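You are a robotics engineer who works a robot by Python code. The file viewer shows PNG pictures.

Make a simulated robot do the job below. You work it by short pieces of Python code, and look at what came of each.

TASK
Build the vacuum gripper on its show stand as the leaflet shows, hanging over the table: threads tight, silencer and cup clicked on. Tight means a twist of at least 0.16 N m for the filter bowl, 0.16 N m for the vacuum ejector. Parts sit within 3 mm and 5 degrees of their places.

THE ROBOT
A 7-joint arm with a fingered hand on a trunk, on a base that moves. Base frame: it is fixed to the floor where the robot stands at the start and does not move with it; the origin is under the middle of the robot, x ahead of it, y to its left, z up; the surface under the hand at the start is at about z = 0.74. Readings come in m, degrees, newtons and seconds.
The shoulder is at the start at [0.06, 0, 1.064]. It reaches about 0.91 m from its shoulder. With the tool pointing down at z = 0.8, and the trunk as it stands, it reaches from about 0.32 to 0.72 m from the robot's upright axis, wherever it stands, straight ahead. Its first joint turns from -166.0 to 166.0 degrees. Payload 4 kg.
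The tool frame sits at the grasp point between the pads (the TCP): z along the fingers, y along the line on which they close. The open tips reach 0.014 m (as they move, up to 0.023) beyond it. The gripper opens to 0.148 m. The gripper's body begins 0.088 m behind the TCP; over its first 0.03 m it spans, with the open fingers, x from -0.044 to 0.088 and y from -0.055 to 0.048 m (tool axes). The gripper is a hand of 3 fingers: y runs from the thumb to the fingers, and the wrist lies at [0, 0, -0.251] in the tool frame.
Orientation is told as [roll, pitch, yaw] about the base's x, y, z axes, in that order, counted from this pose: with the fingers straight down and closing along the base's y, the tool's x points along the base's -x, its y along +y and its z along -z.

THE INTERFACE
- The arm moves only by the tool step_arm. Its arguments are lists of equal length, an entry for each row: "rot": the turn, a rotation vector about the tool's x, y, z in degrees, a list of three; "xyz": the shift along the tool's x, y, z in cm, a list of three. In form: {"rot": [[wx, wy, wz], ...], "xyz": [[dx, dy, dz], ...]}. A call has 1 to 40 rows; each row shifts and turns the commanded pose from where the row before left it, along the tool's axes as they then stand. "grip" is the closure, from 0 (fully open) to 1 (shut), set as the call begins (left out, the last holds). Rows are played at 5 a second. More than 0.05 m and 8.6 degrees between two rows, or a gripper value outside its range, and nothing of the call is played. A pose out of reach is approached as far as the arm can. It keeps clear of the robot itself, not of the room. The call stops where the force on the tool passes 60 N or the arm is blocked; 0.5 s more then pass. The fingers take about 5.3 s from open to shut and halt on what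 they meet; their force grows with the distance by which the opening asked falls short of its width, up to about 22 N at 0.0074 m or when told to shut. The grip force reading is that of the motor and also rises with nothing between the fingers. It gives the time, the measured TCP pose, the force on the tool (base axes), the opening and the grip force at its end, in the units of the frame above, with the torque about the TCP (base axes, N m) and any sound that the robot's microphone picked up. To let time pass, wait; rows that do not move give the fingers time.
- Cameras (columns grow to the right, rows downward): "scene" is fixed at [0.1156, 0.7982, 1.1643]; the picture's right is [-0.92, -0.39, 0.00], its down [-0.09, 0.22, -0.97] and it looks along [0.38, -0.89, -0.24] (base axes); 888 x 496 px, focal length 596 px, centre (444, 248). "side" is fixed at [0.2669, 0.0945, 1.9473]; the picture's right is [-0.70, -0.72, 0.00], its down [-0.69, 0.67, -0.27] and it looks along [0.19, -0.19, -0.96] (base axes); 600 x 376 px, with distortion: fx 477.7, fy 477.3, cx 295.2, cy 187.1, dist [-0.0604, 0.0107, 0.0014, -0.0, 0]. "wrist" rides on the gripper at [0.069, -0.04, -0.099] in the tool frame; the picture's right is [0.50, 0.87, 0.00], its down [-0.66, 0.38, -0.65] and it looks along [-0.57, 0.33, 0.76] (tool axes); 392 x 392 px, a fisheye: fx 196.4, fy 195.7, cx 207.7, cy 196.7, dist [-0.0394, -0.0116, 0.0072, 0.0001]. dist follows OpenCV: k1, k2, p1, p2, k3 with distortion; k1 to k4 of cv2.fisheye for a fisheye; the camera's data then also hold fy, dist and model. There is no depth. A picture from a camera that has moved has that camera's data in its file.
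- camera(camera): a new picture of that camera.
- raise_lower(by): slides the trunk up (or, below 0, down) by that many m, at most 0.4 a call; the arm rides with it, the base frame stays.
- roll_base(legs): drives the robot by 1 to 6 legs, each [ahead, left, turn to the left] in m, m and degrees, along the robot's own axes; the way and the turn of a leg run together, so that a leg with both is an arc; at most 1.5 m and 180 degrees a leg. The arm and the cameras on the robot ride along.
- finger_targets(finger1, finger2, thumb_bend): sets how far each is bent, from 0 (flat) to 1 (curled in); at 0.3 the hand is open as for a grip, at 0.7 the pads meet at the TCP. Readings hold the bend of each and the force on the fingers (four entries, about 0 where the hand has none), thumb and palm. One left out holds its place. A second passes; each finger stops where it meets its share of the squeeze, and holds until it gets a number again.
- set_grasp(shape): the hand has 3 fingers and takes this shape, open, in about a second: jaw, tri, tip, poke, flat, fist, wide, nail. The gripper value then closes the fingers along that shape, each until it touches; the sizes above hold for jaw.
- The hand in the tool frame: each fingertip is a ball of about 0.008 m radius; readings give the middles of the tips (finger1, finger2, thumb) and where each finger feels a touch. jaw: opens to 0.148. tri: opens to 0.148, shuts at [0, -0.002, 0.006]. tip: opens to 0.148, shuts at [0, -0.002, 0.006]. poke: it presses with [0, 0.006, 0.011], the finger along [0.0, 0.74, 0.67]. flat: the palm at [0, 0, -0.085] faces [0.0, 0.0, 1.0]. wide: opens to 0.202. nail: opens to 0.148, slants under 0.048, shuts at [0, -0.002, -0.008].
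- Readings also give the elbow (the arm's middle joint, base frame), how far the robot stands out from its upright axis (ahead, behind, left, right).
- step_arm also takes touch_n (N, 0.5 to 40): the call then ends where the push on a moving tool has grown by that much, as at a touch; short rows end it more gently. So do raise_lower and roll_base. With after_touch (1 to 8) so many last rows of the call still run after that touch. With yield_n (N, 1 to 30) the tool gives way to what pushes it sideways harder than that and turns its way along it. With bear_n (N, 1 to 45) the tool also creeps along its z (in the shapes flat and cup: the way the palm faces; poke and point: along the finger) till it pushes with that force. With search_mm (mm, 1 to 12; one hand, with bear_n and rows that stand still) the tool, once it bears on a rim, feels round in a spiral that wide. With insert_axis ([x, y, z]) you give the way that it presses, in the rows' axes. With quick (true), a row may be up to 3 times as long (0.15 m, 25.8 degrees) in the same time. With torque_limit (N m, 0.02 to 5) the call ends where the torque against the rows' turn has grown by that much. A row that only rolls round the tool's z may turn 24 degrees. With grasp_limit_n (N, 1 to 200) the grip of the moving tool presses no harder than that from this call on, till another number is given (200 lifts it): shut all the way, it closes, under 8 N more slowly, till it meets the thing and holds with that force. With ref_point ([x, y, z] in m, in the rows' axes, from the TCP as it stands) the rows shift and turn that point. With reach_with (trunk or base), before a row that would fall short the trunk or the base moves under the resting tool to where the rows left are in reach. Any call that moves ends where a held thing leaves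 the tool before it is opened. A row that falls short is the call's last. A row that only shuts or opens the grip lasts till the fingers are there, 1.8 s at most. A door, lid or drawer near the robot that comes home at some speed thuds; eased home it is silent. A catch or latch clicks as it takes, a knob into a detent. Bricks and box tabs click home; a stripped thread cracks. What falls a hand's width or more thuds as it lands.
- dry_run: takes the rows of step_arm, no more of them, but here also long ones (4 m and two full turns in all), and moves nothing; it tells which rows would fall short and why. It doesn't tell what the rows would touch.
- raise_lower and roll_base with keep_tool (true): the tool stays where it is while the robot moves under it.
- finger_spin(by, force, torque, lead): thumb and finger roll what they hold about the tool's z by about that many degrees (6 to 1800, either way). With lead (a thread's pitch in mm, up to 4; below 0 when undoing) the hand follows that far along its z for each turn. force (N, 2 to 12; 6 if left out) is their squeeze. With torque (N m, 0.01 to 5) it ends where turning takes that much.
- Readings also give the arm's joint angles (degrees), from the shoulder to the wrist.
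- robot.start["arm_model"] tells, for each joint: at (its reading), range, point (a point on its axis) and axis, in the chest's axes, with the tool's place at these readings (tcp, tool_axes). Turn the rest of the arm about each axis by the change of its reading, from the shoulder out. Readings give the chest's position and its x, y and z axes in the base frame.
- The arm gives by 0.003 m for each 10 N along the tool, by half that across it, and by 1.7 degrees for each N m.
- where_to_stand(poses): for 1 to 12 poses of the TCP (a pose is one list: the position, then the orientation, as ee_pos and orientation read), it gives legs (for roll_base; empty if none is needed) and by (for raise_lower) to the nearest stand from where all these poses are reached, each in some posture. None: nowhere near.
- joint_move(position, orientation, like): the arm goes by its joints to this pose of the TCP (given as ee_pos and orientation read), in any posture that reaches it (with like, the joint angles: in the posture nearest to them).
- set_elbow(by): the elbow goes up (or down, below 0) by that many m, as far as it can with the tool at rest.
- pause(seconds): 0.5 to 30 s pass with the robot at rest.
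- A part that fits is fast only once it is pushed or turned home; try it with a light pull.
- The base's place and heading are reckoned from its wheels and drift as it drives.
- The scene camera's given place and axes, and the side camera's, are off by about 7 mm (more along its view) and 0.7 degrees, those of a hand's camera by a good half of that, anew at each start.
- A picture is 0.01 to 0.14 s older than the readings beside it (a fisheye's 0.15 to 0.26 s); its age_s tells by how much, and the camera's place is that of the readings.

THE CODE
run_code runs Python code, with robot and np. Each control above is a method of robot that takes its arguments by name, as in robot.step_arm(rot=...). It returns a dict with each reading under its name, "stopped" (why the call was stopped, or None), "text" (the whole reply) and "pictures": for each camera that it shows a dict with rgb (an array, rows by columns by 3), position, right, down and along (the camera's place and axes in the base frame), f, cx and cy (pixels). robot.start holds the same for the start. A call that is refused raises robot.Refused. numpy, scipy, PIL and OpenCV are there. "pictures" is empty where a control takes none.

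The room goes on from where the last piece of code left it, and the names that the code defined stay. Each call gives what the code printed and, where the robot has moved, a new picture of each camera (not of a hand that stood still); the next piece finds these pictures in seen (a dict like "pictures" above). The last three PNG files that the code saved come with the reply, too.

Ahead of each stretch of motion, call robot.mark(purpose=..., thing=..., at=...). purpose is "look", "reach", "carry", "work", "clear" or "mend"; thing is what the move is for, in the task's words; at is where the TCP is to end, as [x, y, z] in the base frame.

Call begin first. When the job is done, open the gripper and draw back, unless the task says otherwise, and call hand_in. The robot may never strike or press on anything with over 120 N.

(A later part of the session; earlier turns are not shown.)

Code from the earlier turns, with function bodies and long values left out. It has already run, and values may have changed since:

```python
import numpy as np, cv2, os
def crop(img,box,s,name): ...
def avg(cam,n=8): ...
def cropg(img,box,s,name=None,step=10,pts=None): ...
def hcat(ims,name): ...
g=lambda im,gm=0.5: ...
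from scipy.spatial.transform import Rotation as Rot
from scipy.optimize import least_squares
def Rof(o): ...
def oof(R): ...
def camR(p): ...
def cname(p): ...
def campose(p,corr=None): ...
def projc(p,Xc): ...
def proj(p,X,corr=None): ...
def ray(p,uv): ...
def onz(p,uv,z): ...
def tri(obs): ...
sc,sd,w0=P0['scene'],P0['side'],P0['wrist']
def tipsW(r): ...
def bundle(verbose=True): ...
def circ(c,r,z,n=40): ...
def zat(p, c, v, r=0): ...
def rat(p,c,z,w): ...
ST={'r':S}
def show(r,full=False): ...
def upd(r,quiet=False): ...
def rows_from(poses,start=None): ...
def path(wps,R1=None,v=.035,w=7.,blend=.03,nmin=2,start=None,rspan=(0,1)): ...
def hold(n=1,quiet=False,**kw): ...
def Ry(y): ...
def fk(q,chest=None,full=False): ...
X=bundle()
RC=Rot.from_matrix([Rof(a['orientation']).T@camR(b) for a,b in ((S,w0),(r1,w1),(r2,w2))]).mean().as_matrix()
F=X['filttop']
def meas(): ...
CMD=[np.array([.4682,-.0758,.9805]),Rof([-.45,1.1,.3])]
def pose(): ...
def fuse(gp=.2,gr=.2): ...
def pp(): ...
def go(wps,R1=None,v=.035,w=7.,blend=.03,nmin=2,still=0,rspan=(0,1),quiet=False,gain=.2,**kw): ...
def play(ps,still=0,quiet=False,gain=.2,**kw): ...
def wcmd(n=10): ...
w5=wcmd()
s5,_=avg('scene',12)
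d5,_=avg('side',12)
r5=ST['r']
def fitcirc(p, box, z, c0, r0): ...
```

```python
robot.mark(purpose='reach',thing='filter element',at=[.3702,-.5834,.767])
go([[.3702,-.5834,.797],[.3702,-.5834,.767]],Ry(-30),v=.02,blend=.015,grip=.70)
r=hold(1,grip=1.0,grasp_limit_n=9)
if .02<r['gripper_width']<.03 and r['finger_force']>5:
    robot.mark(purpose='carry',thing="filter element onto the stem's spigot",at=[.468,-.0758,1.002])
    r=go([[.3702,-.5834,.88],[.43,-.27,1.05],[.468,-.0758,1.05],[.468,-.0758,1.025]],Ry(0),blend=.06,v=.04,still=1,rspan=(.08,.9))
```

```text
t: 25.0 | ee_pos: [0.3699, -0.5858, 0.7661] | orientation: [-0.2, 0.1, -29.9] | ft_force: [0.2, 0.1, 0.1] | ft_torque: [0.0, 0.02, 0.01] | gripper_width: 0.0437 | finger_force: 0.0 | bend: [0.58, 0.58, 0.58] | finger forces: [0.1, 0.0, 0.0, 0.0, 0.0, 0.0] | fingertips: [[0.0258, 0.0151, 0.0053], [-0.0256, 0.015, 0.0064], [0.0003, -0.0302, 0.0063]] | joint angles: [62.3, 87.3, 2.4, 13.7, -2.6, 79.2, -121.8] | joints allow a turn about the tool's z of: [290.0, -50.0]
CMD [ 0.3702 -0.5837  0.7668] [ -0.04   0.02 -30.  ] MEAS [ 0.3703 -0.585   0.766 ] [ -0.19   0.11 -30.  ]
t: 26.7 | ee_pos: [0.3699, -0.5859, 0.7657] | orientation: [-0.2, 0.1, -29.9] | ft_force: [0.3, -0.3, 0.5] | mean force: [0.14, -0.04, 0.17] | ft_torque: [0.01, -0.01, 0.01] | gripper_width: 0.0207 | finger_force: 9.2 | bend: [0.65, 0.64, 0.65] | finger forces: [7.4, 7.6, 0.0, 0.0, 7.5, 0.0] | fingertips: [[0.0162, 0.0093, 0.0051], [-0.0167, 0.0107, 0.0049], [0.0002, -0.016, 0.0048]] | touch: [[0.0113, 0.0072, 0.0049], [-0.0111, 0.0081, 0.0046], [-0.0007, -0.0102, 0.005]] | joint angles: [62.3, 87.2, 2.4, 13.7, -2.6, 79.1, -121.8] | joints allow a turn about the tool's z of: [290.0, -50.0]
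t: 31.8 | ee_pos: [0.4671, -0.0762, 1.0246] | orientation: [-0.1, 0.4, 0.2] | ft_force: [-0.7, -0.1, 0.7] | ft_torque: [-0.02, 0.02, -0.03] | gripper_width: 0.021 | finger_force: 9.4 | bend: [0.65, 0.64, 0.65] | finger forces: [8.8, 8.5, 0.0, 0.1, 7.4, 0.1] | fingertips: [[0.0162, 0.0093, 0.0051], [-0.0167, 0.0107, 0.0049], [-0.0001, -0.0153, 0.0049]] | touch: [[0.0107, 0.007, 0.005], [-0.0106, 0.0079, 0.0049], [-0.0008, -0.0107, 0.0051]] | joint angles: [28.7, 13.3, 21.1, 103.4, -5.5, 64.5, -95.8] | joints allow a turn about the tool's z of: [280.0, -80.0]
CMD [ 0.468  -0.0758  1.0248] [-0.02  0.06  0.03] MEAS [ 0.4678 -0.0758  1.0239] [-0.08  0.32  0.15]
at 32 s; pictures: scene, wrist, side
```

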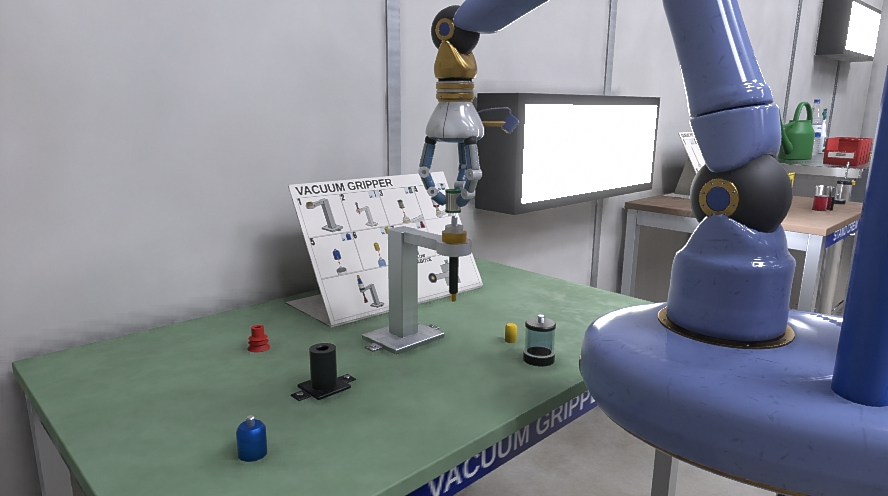

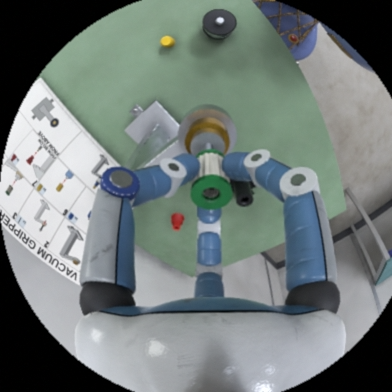

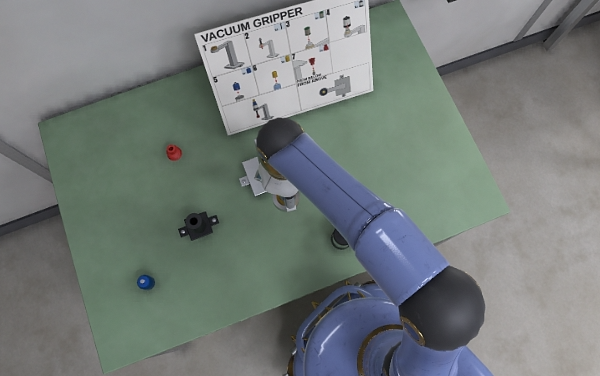

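```python
w6=wcmd();s6,_=avg('scene',12);r6=ST['r'];p,R=pose()
BU=X['bush']
hcat([cropg(w6['rgb'],(172,98,247,215),9,step=5,pts=proj(w6,np.r_[circ(BU,.02,.9632),circ(BU,.0147,.9745),circ(BU,.0287,.947),circ(p,.0132,p[2]+.008),circ(p,.0132,p[2]-.027)])),cropg(s6['rgb'],(430,175,480,250),14,step=5)],'a.png')
```

```text
at 32 s; pictures: a.png
```

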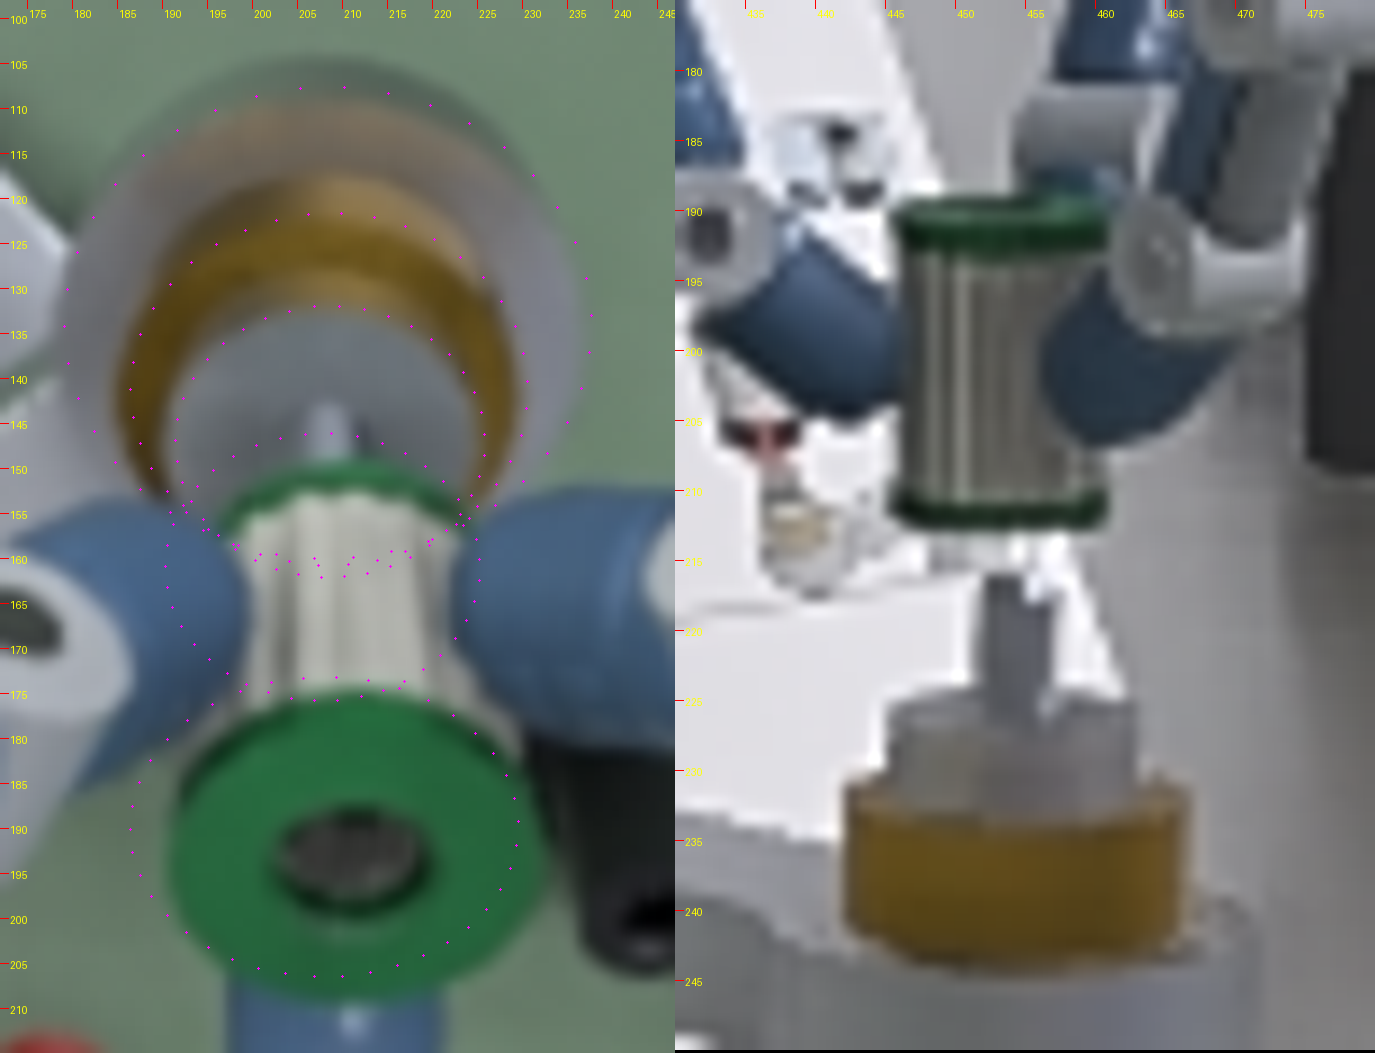

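```python
zt=zat(sc,BU,190.0);zb=zat(sc,BU,213.0,.013);print(zt,zb)
ft,e=fitcirc(w6,(190.2,232.6,176.5,209.5),zt,p,.013);print('top',ft,e,proj(sc,[ft[0],ft[1],zt]))
fb,e=fitcirc(w6,(210.2-16.3,210.2+16.3,149.0,None),zb,p,.013);print('bottom',fb,e,proj(sc,[fb[0],fb[1],zb]))
co,e=fitcirc(w6,(190.0,224.8,132.3,None),.9745,p,.0147);print('collar',co,e,proj(sc,[co[0],co[1],.988]))
bu,e=fitcirc(w6,(184.7,229.6,122.2,None),.9632,p,.02);print('bush',bu,e,proj(sc,[bu[0],bu[1],.963]))
```

```text
1.0311673701110715 0.996098063505703
top [ 0.4702 -0.072   0.0135] [-0.17  0.17  0.2  -0.23] [[451.9587 190.155 ]]
bottom [ 0.4693 -0.073   0.0125] [-0. -0.  0.] [[452.59   211.7166]]
collar [ 0.4683 -0.076   0.0149] [ 0. -0.  0.] [[453.7926 216.3841]]
bush [ 0.4688 -0.076   0.0204] [-0.  0.  0.] [[453.4274 231.4432]]
at 32 s; pictures: none, as the robot has not moved
```

```python
p,R=pose();q=p+[-.0012,-.0031,0]
robot.mark(purpose='carry',thing="filter element onto the stem's spigot",at=[q[0],q[1],1.003])
r=go([q+[0,0,-.003],q+[0,0,-.026]],R,v=.003,blend=.002,touch_n=4)
```

```text
t: 34.6 | ee_pos: [0.4659, -0.0805, 1.0002] | orientation: [-0.1, 0.4, 0.2] | ft_force: [-0.3, 0.1, 3.1] | ft_torque: [0.01, 0.03, 0.0] | gripper_width: 0.0203 | finger_force: 9.7 | bend: [0.65, 0.64, 0.65] | finger forces: [8.0, 8.7, 0.1, 0.0, 6.9, 0.1] | fingertips: [[0.0162, 0.0093, 0.0051], [-0.0167, 0.0107, 0.0049], [0.0005, -0.016, 0.0047]] | touch: [[0.0116, 0.0072, 0.0053], [-0.0105, 0.0079, 0.0056], [-0.0011, -0.0101, 0.0045]] | joint angles: [28.7, 14.7, 20.7, 106.1, -6.1, 60.5, -95.8] | joints allow a turn about the tool's z of: [280.0, -80.0]
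CMD [ 0.4666 -0.0791  0.9991] [-0.03  0.1   0.05] MEAS [ 0.4658 -0.0797  1.0001] [-0.09  0.27  0.12]
at 35 s; pictures: scene, wrist, side
```

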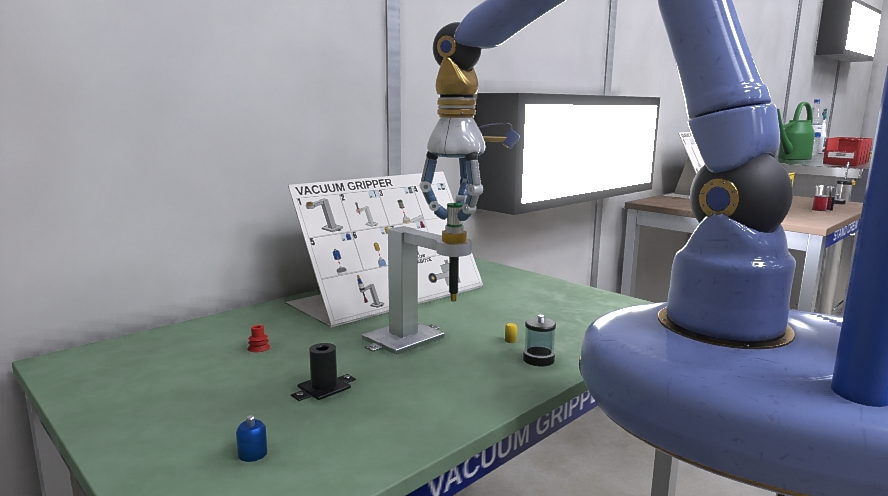

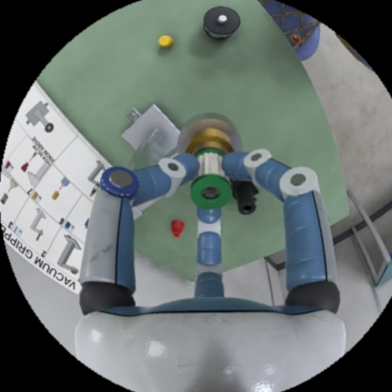

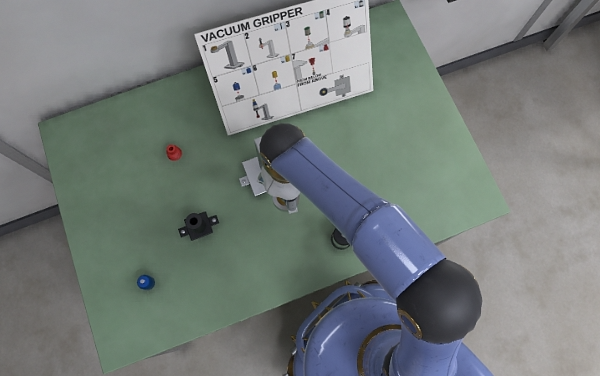

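```python
s7,_=avg('scene',8)
p,R=pose();BO=X['bowltop']
wps=[[p[0],p[1],1.07],[BO[0]+.01,BO[1],1.05],[BO[0],BO[1],.93],[BO[0],BO[1],.85]]
rot,xyz=rows_from(path(wps+[[BO[0],BO[1],.778]],Ry(45),blend=.05,rspan=(.1,.8)))
t=robot.dry_run(rot=rot,xyz=xyz)['text'];print(t)
if t.startswith('every row'):
    robot.mark(purpose='clear',thing='filter element',at=p.tolist())
    hold(1,grip=.74,quiet=True)
    robot.mark(purpose='reach',thing='filter bowl',at=[BO[0],BO[1],.778])
    r=go(wps,Ry(45),blend=.05,still=1,rspan=(.1,.9),grip=.48)
    w8=wcmd();s8,_=avg('scene',12)
    hcat([cropg(w8['rgb'],(165,95,255,195),9,step=5,pts=proj(w8,np.r_[circ(BO,.0255,.806),circ(BO,.0265,.74),circ(BO,.0057,.819,16)])),cropg(s8['rgb'],(430,190,480,260),12,step=5)],'a.png')
```

```text
every row is in reach
fingertips at the last pose, as now bent (base frame): [[0.313, -0.138, 0.772], [0.335, -0.115, 0.772], [0.342, -0.145, 0.772]]
t: 39.2 | ee_pos: [0.3308, -0.1337, 0.848] | orientation: [0.1, 0.0, 44.9] | ft_force: [0.3, -0.1, -0.4] | ft_torque: [0.02, -0.01, -0.01] | gripper_width: 0.076 | finger_force: 0.1 | bend: [0.49, 0.49, 0.49] | finger forces: [0.1, 0.0, 0.0, 0.0, 0.1, 0.0] | fingertips: [[0.0398, 0.0227, 0.0058], [-0.0405, 0.023, 0.0061], [-0.0004, -0.0451, 0.0055]] | joint angles: [36.4, 16.7, 10.8, 138.2, -7.2, 25.6, -154.6] | joints allow a turn about the tool's z of: [360.0, -70.0]
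CMD [ 0.3313 -0.133   0.8495] [ 0.01 -0.   44.99] MEAS [ 0.3299 -0.1334  0.8477] [ 0.03 -0.   44.93]
at 39 s; pictures: scene, wrist, side, a.png
```

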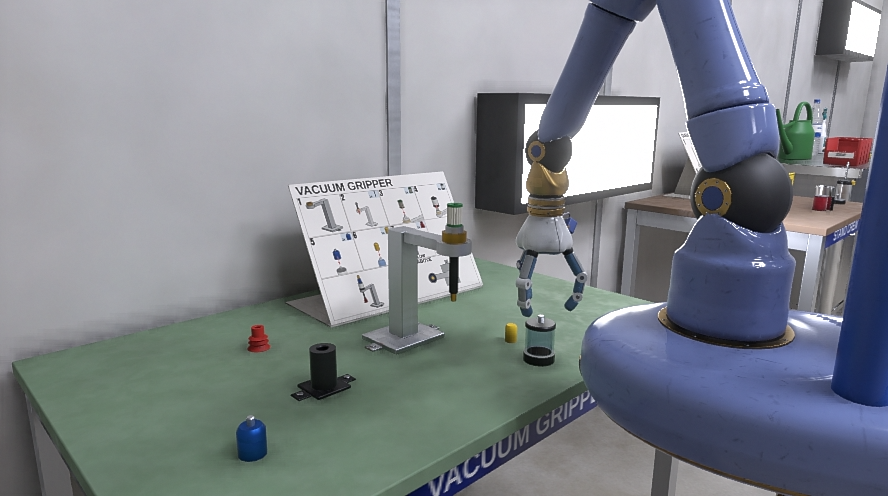

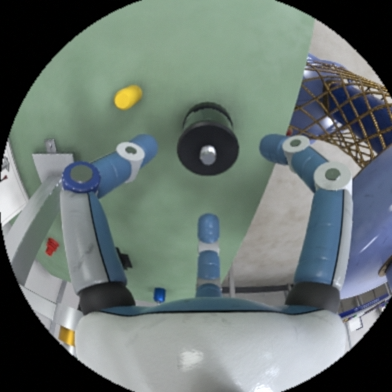

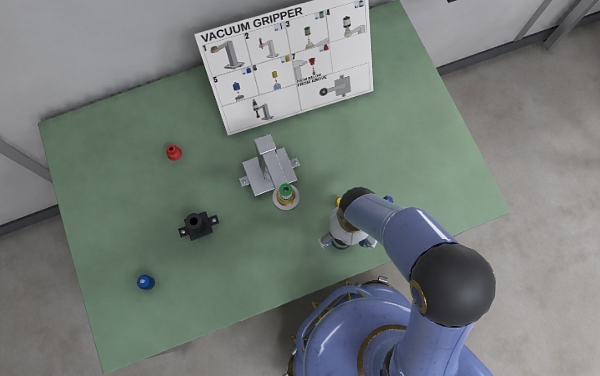

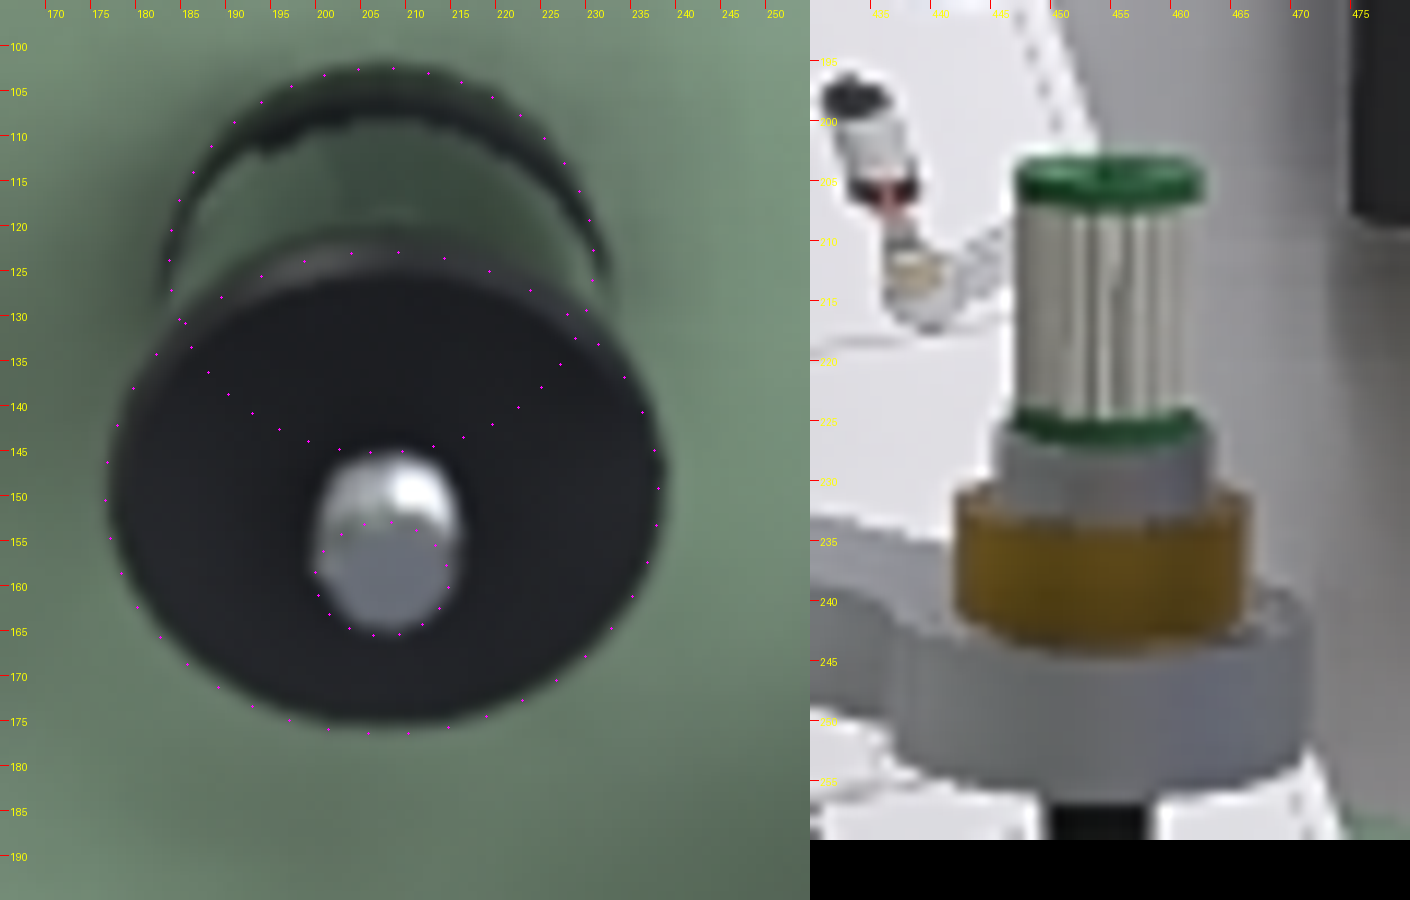

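```python
robot.mark(purpose='reach',thing='filter bowl',at=[.3314,-.1331,.779])
go([[.3314,-.1331,.779]],Ry(45),v=.022,grip=.54)
r=hold(1,grip=1.0,grasp_limit_n=9)
w9=wcmd();s9,_=avg('scene',12)
hcat([cropg(w9['rgb'],(140,125,275,285),6,step=5,pts=proj(w9,np.r_[circ(BO,.0255,.805),circ(BO,.0265,.74),circ(BO,.0057,.818,16)])),cropg(s9['rgb'],(500,290,585,375),9,step=5)],'a.png')
```

```text
t: 40.5 | ee_pos: [0.3314, -0.1343, 0.7755] | orientation: [0.1, 0.0, 44.9] | ft_force: [-0.7, 0.2, 0.1] | ft_torque: [-0.03, -0.01, 0.01] | gripper_width: 0.0678 | finger_force: 0.0 | bend: [0.52, 0.52, 0.52] | finger forces: [0.1, 0.0, 0.0, 0.1, 0.0, 0.0] | fingertips: [[0.036, 0.0206, 0.0044], [-0.0353, 0.0215, 0.0051], [-0.0009, -0.0419, 0.0058]] | joint angles: [31.2, 30.2, 5.5, 137.9, -13.0, 12.3, -148.8] | joints allow a turn about the tool's z of: [360.0, -80.0]
CMD [ 0.3315 -0.1331  0.7783] [ 0.02 -0.02 44.98] MEAS [ 0.332  -0.1332  0.7754] [ 0.11 -0.08 44.89]
t: 42.4 | ee_pos: [0.3313, -0.1343, 0.7757] | orientation: [0.0, 0.0, 44.9] | ft_force: [-0.1, 0.6, -0.6] | mean force: [-0.08, -0.11, 0.11] | ft_torque: [0.03, 0.0, -0.03] | gripper_width: 0.0445 | finger_force: 8.6 | bend: [0.57, 0.59, 0.58] | finger forces: [8.9, 7.4, 0.0, 0.0, 8.7, 0.0] | fingertips: [[0.0269, 0.0171, 0.0064], [-0.0252, 0.0139, 0.0047], [0.0003, -0.0293, 0.0064]] | touch: [[0.0221, 0.0128, 0.0057], [-0.0204, 0.0127, 0.0048], [-0.0011, -0.024, 0.0059]] | joint angles: [31.2, 30.2, 5.4, 138.0, -13.0, 12.3, -148.8] | joints allow a turn about the tool's z of: [360.0, -80.0]
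at 42 s; pictures: scene, wrist, side, a.png
```

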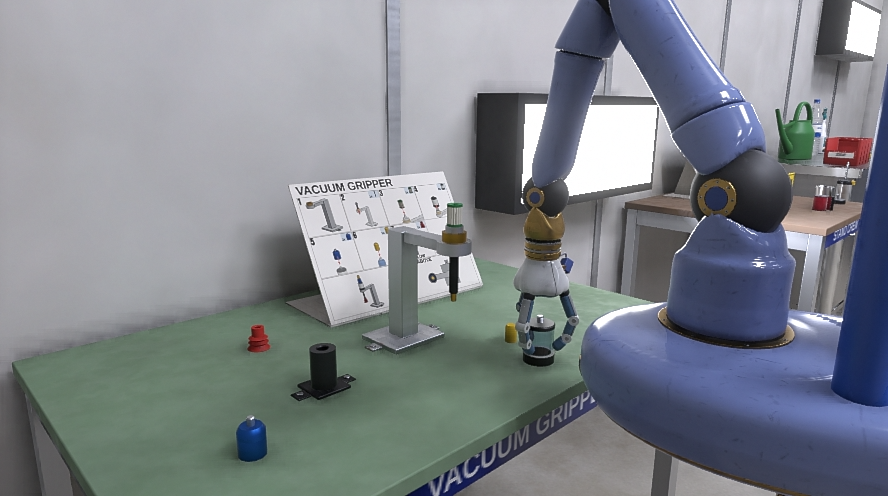

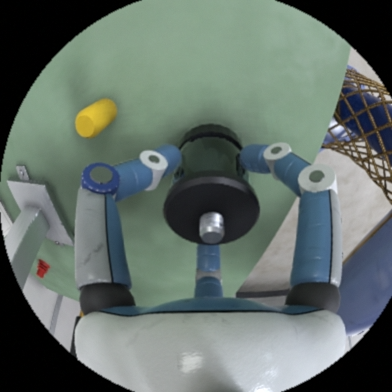

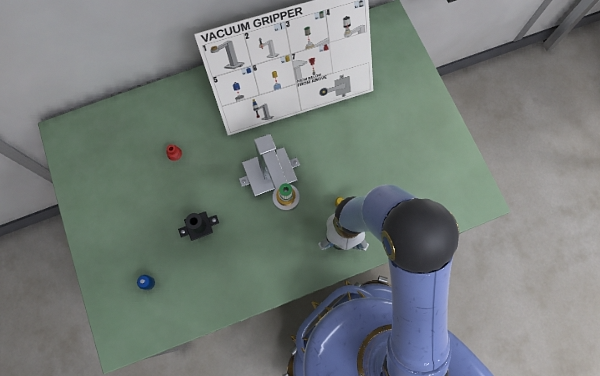

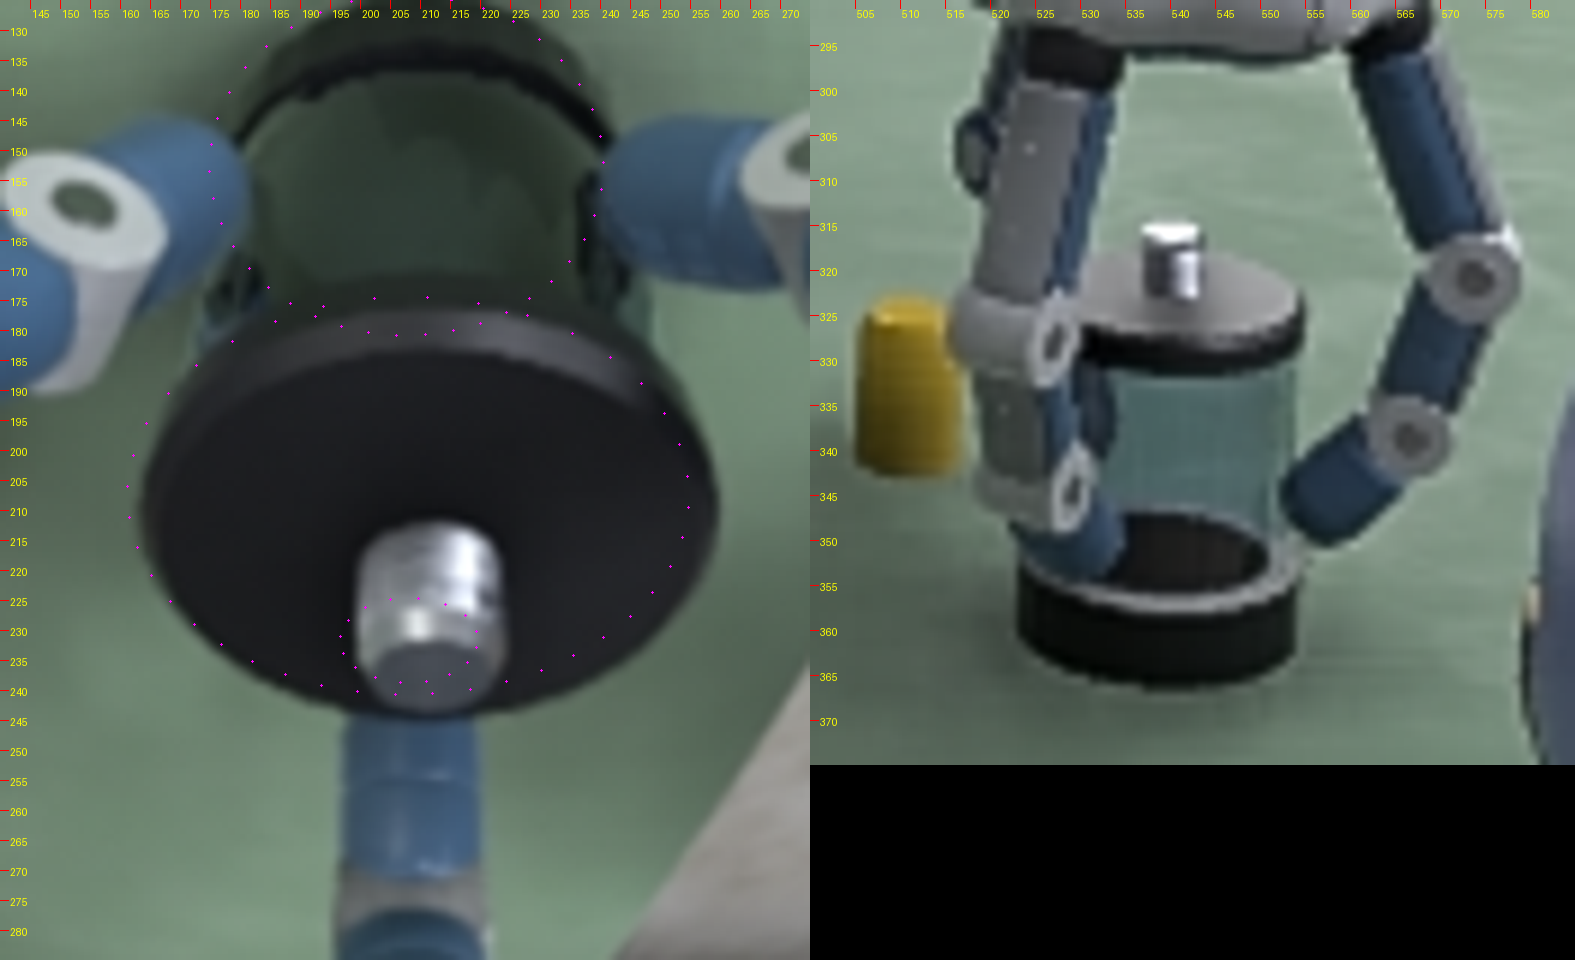

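```python
fuse([.1,.1,.4],.1)
p,R=pose()
AX=np.array([.4685,-.076,0])
off=np.array([.0007,.002,0]);R1=Ry(55);q=AX-R1@off
wps=[[p[0],p[1],.95],[p[0]+.02,p[1]+.01,1.085],[q[0],q[1],1.085],[q[0],q[1],1.025]]
rot,xyz=rows_from(path(wps,R1,blend=.05,v=.028));t=robot.dry_run(rot=rot,xyz=xyz)['text'];print(len(rot),t)
print(np.array([a for a,b in path(wps,R1,blend=.05,v=.028)])[-10:])
if t.startswith('every row'):
    robot.mark(purpose='carry',thing='filter bowl onto the brass thread',at=[q[0],q[1],1.0])
    r=go(wps,R1,blend=.05,v=.028,still=1)
    w10=wcmd();s10,_=avg('scene',12);d10,_=avg('side',8)
    hcat([cropg(w10['rgb'],(140,95,275,255),6,step=5,pts=proj(w10,np.r_[circ(AX,.0204,.9632),circ(AX,.0287,.947),circ(AX,.0287,.9287)])),cropg(s10['rgb'],(420,155,490,260),9,step=5)],'a.png')
```

```text
23 every row is in reach
fingertips at the last pose, as now bent (base frame): [[0.441, -0.089, 1.02], [0.473, -0.048, 1.021], [0.494, -0.094, 1.02]]
[[ 0.3613 -0.1195  1.0724]
 [ 0.3838 -0.1105  1.0836]
 [ 0.4089 -0.1007  1.085 ]
 [ 0.4341 -0.0908  1.0845]
 [ 0.4574 -0.0817  1.0784]
 [ 0.4696 -0.077   1.0626]
 [ 0.4705 -0.0766  1.0462]
 [ 0.4705 -0.0766  1.0344]
 [ 0.4705 -0.0766  1.0274]
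 [ 0.4705 -0.0766  1.025 ]]
t: 47.5 | ee_pos: [0.4692, -0.0776, 1.0263] | orientation: [0.2, 0.1, 54.9] | ft_force: [0.3, -0.7, -1.4] | ft_torque: [0.02, 0.02, -0.02] | gripper_width: 0.0438 | finger_force: 9.1 | bend: [0.57, 0.59, 0.58] | finger forces: [8.7, 7.5, 0.0, 0.1, 8.9, 0.0] | fingertips: [[0.0268, 0.0148, 0.0062], [-0.0252, 0.0139, 0.0047], [0.0003, -0.0293, 0.0064]] | touch: [[0.0231, 0.0132, 0.006], [-0.0197, 0.0129, 0.0046], [-0.0015, -0.0246, 0.0059]] | joint angles: [30.1, 13.5, 22.5, 102.8, -5.7, 65.0, -150.6] | joints allow a turn about the tool's z of: [330.0, -20.0]
CMD [ 0.4702 -0.0767  1.0252] [ 0.03  0.01 54.98] MEAS [ 0.4687 -0.077   1.0258] [ 0.17  0.03 54.89]
at 48 s; pictures: scene, wrist, side, a.png
```

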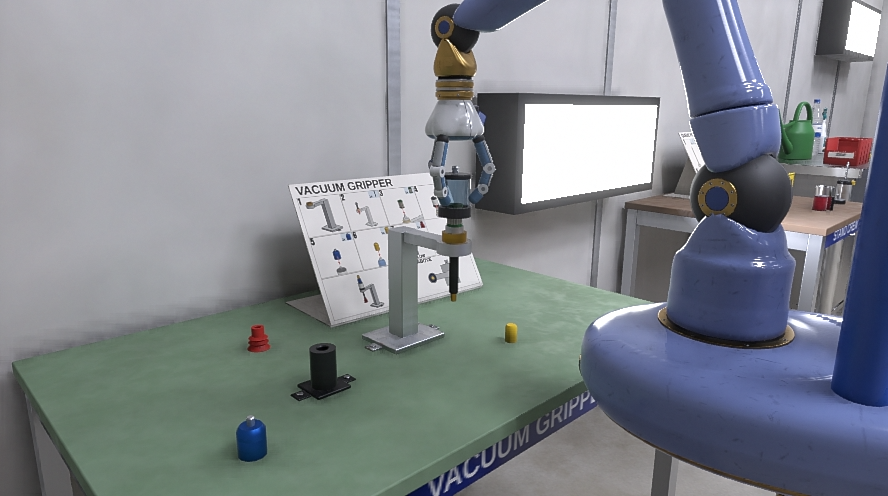

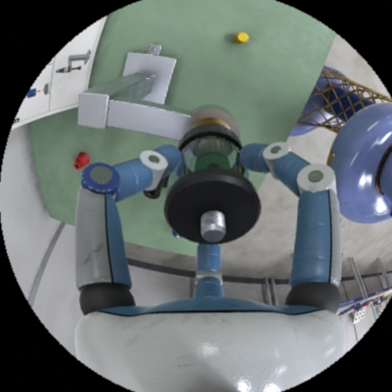

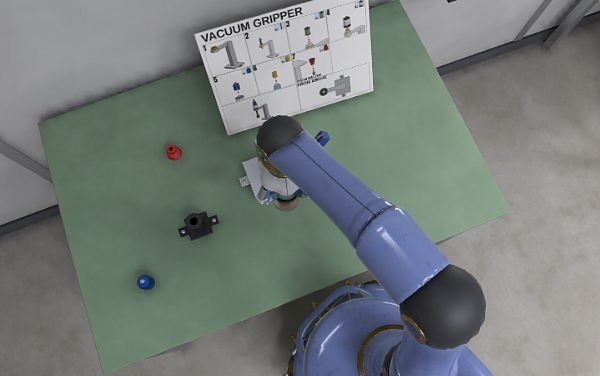

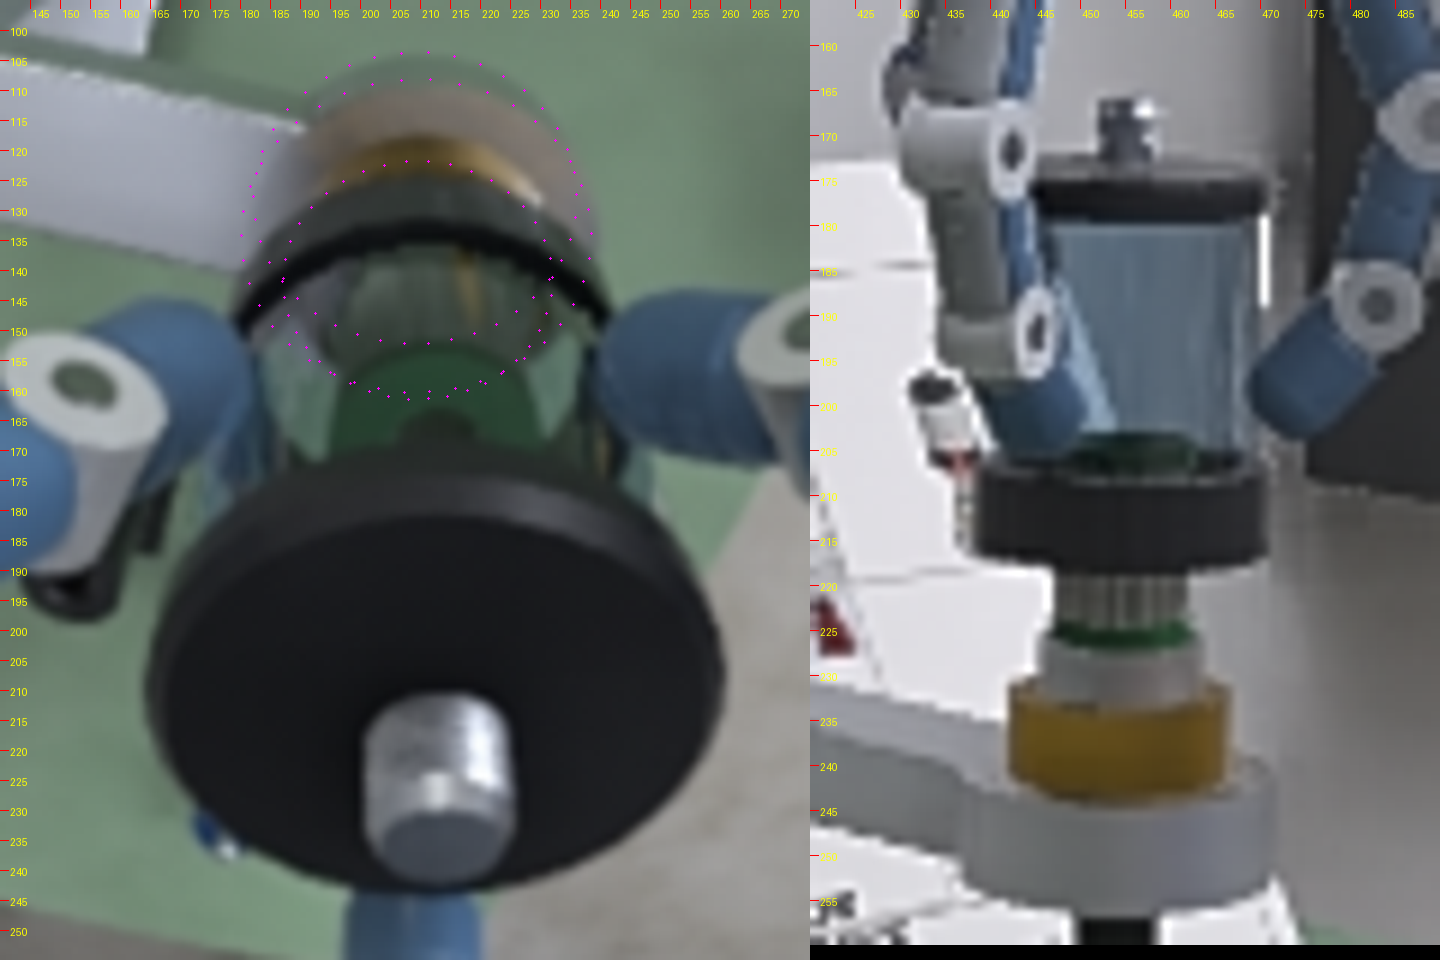

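```python
p,R=pose()
zb=zat(sc,AX,219.0,.0265);zr=zat(sc,AX,208.7,.0265);zc=zat(sc,AX,174.8,.0255);zs=zat(sc,AX,166);print(zb,zr,zc,zs)
ct,e=fitcirc(w10,(164.0,261.0,180.6,243.7),zc,p,.0255);print('cap',ct,e,proj(sc,[ct[0],ct[1],zc]))
for c in (ct,AX):
    print([proj(w10,circ(c,.0265,z,200))[:,1].min().round(1) for z in (zb,zr)],'seen 123.5 131.2')
print([proj(w10,circ(AX,r_,z,200))[:,1].min().round(1) for r_,z in ((.0287,.9287),(.0287,.947),(.0204,.947),(.0204,.9632))],'seen 103.7 108.8 117.4 122')
print(R.T@(np.r_[ct[:2],p[2]]-p))
```

```text
0.9887122622178836 1.0051792102576604 1.0583183990150933 1.069366950106764
cap [ 0.4677 -0.0793  0.0243] [ 0.89 -0.91 -1.08  1.55] [[455.2736 172.7717]]
[np.float64(121.1), np.float64(129.1)] seen 123.5 131.2
[np.float64(125.3), np.float64(133.7)] seen 123.5 131.2
[np.float64(103.8), np.float64(108.2), np.float64(116.4), np.float64(121.9)] seen 103.7 108.8 117.4 122
[0.0036 0.0005 0.    ]
at 48 s; pictures: none, as the robot has not moved
```

```python
p,R=pose();q=p+[.0001,.0012,0]
robot.mark(purpose='carry',thing='filter bowl onto the brass thread',at=[q[0],q[1],.997])
r=go([q+[0,0,-.006],q+[0,0,-.037]],R,v=.003,blend=.003,touch_n=3.5)
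w11=wcmd();s11,_=avg('scene',12)
hcat([cropg(w11['rgb'],(140,95,275,255),6,step=5,pts=proj(w11,np.r_[circ(AX,.0287,.947),circ(AX,.0287,.9287)])),cropg(s11['rgb'],(420,165,490,260),10,step=5)],'a.png')
```

```text
t: 51.2 | ee_pos: [0.4699, -0.0755, 0.991] | orientation: [0.2, 0.2, 54.9] | ft_force: [-1.9, -1.3, 0.9] | ft_torque: [0.0, 0.02, 0.02] | gripper_width: 0.0438 | finger_force: 9.0 | bend: [0.57, 0.59, 0.59] | finger forces: [10.4, 7.3, 0.0, 0.0, 7.9, 0.0] | fingertips: [[0.0267, 0.0172, 0.0056], [-0.0247, 0.0151, 0.0055], [0.0003, -0.0293, 0.0064]] | touch: [[0.0225, 0.0141, 0.0055], [-0.0195, 0.0117, 0.0045], [-0.0009, -0.0226, 0.0064]] | joint angles: [29.3, 15.9, 22.2, 106.2, -7.0, 59.5, -149.2] | joints allow a turn about the tool's z of: [360.0, -70.0] | stopped in row 16: the force on the tool changed by as much as was asked; the commanded pose now lies on the row's line, as far along as the tool got
CMD [ 0.47   -0.0753  0.992 ] [ 0.06  0.03 54.95] MEAS [ 0.4689 -0.0749  0.9919] [ 0.19  0.12 54.85]
at 51 s; pictures: scene, wrist, side, a.png
```

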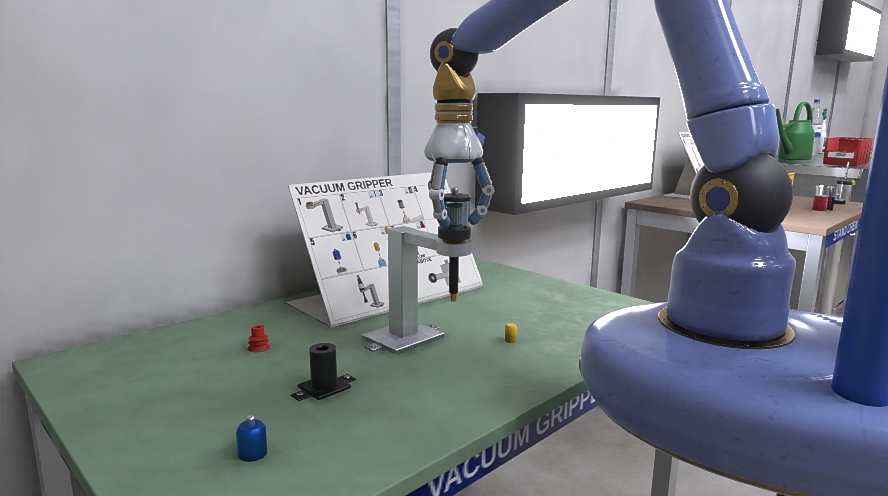

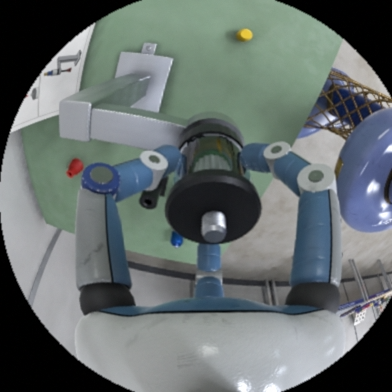

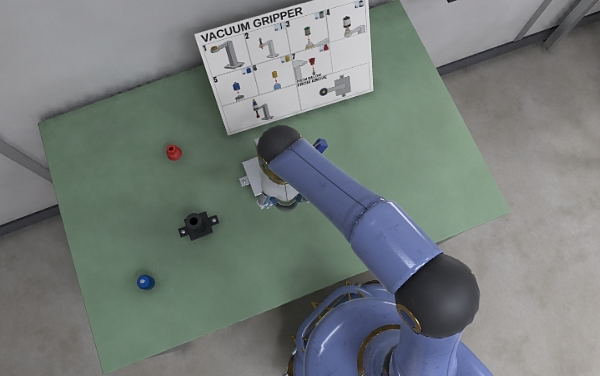

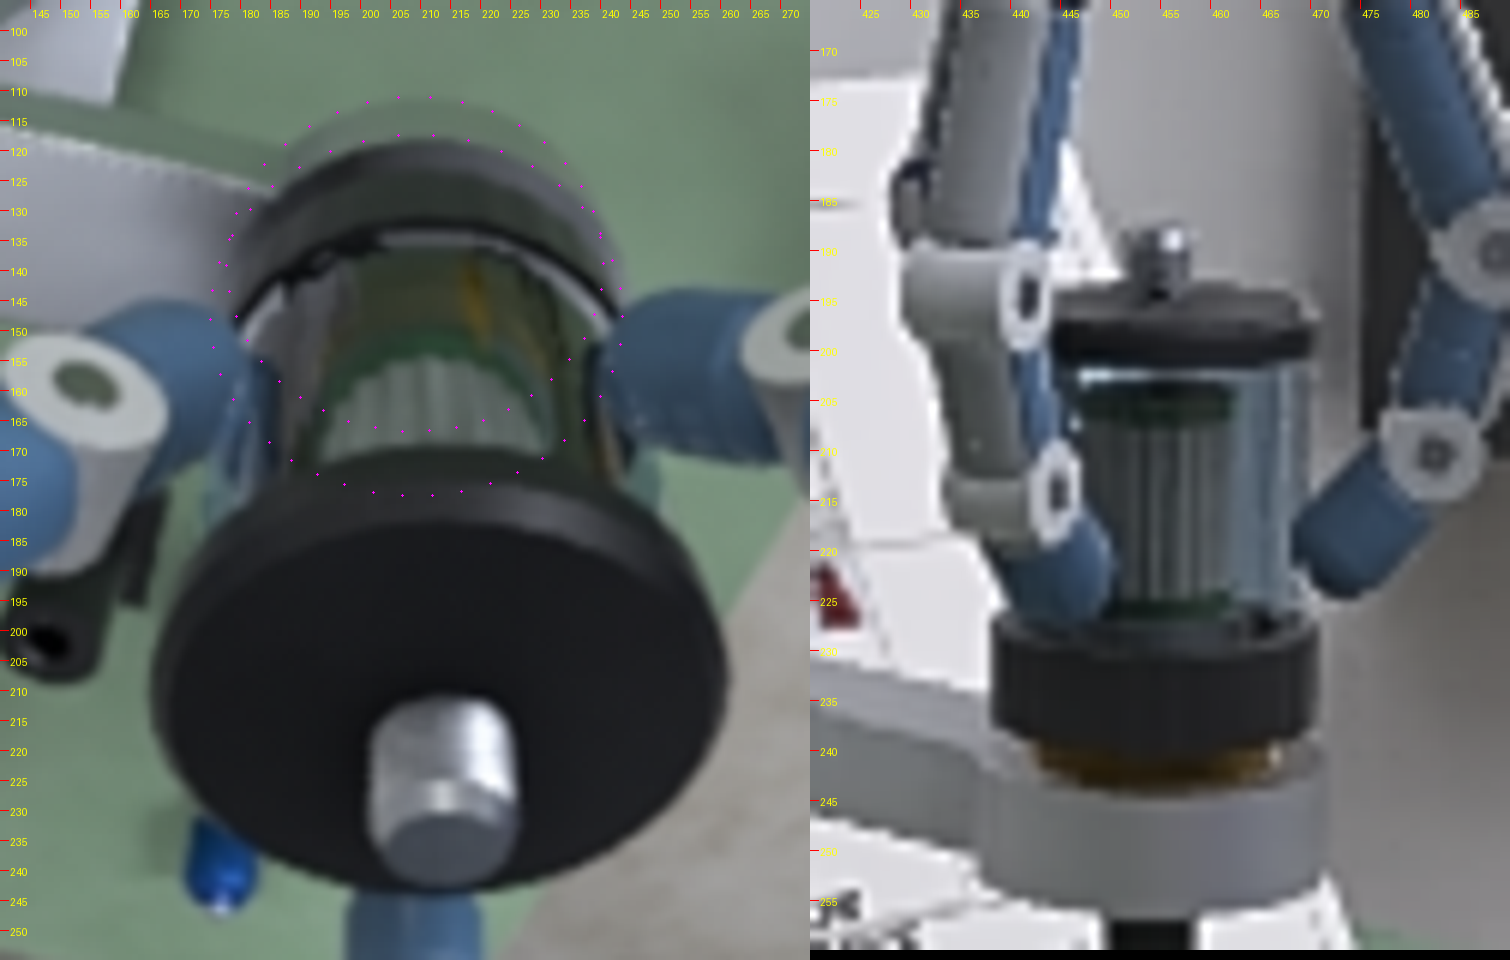

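```python
def turn(deg,step,ref,bear=4,tl=.12,still=0,ramp=True,**kw):
    n=int(np.ceil(abs(deg)/step));a=[deg/n]*n
    if ramp and step>8: a=[a[0]/2,a[0]/2]+a[1:]
    rot=[[0,0,x] for x in a]+[[0,0,0]]*still
    if bear: kw['bear_n']=bear
    if tl: kw['torque_limit']=tl
    p,R=pose();c=p+R@np.array(ref)
    r=upd(robot.step_arm(rot=rot,xyz=[[0,0,0]]*len(rot),ref_point=list(ref),**kw))
    pm,Rm=meas()
    if r['stopped']:
        M=R.T@Rm;d=np.arctan2(M[1,0],M[0,0])
    else: d=np.radians(deg)
    R1=R@Rot.from_rotvec([0,0,d]).as_matrix();q=c-R1@np.array(ref)
    if bear: q[2]=pm[2]
    CMD[0],CMD[1]=q,R1;fuse(.1,.1);pp();return r
robot.mark(purpose='work',thing='filter bowl: screw it tight',at=[.4685,-.076,.986])
REF=[.0017,.0014,0]
r=turn(150,10,REF,bear=4,tl=.12)
s12,_=avg('scene',12)
hcat([cropg(s11['rgb'],(420,175,490,260),10,step=5),cropg(s12['rgb'],(420,175,490,260),10,step=5)],'a.png')
```

```text
t: 54.9 | ee_pos: [0.466, -0.0786, 0.992] | orientation: [0.0, -0.3, -94.7] | ft_force: [-0.8, -0.8, 3.7] | ft_torque: [-0.07, 0.0, 0.06] | gripper_width: 0.0423 | finger_force: 9.3 | bend: [0.58, 0.59, 0.59] | finger forces: [9.8, 8.3, 0.0, 0.0, 9.1, 0.1] | fingertips: [[0.0259, 0.0156, 0.0061], [-0.0254, 0.0137, 0.0059], [0.0003, -0.0293, 0.0064]] | touch: [[0.022, 0.0133, 0.0048], [-0.0204, 0.0115, 0.0058], [-0.0011, -0.0242, 0.0062]] | joint angles: [10.7, 14.4, 0.0, 107.2, -0.4, 58.5, -5.9] | joints allow a turn about the tool's z of: [190.0, -220.0]
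CMD [ 0.4663 -0.0776  0.9914] [ -0.07  -0.03 -95.01] MEAS [ 0.466  -0.0789  0.9914] [ -0.03  -0.38 -94.73]
at 55 s; pictures: scene, wrist, side, a.png
```

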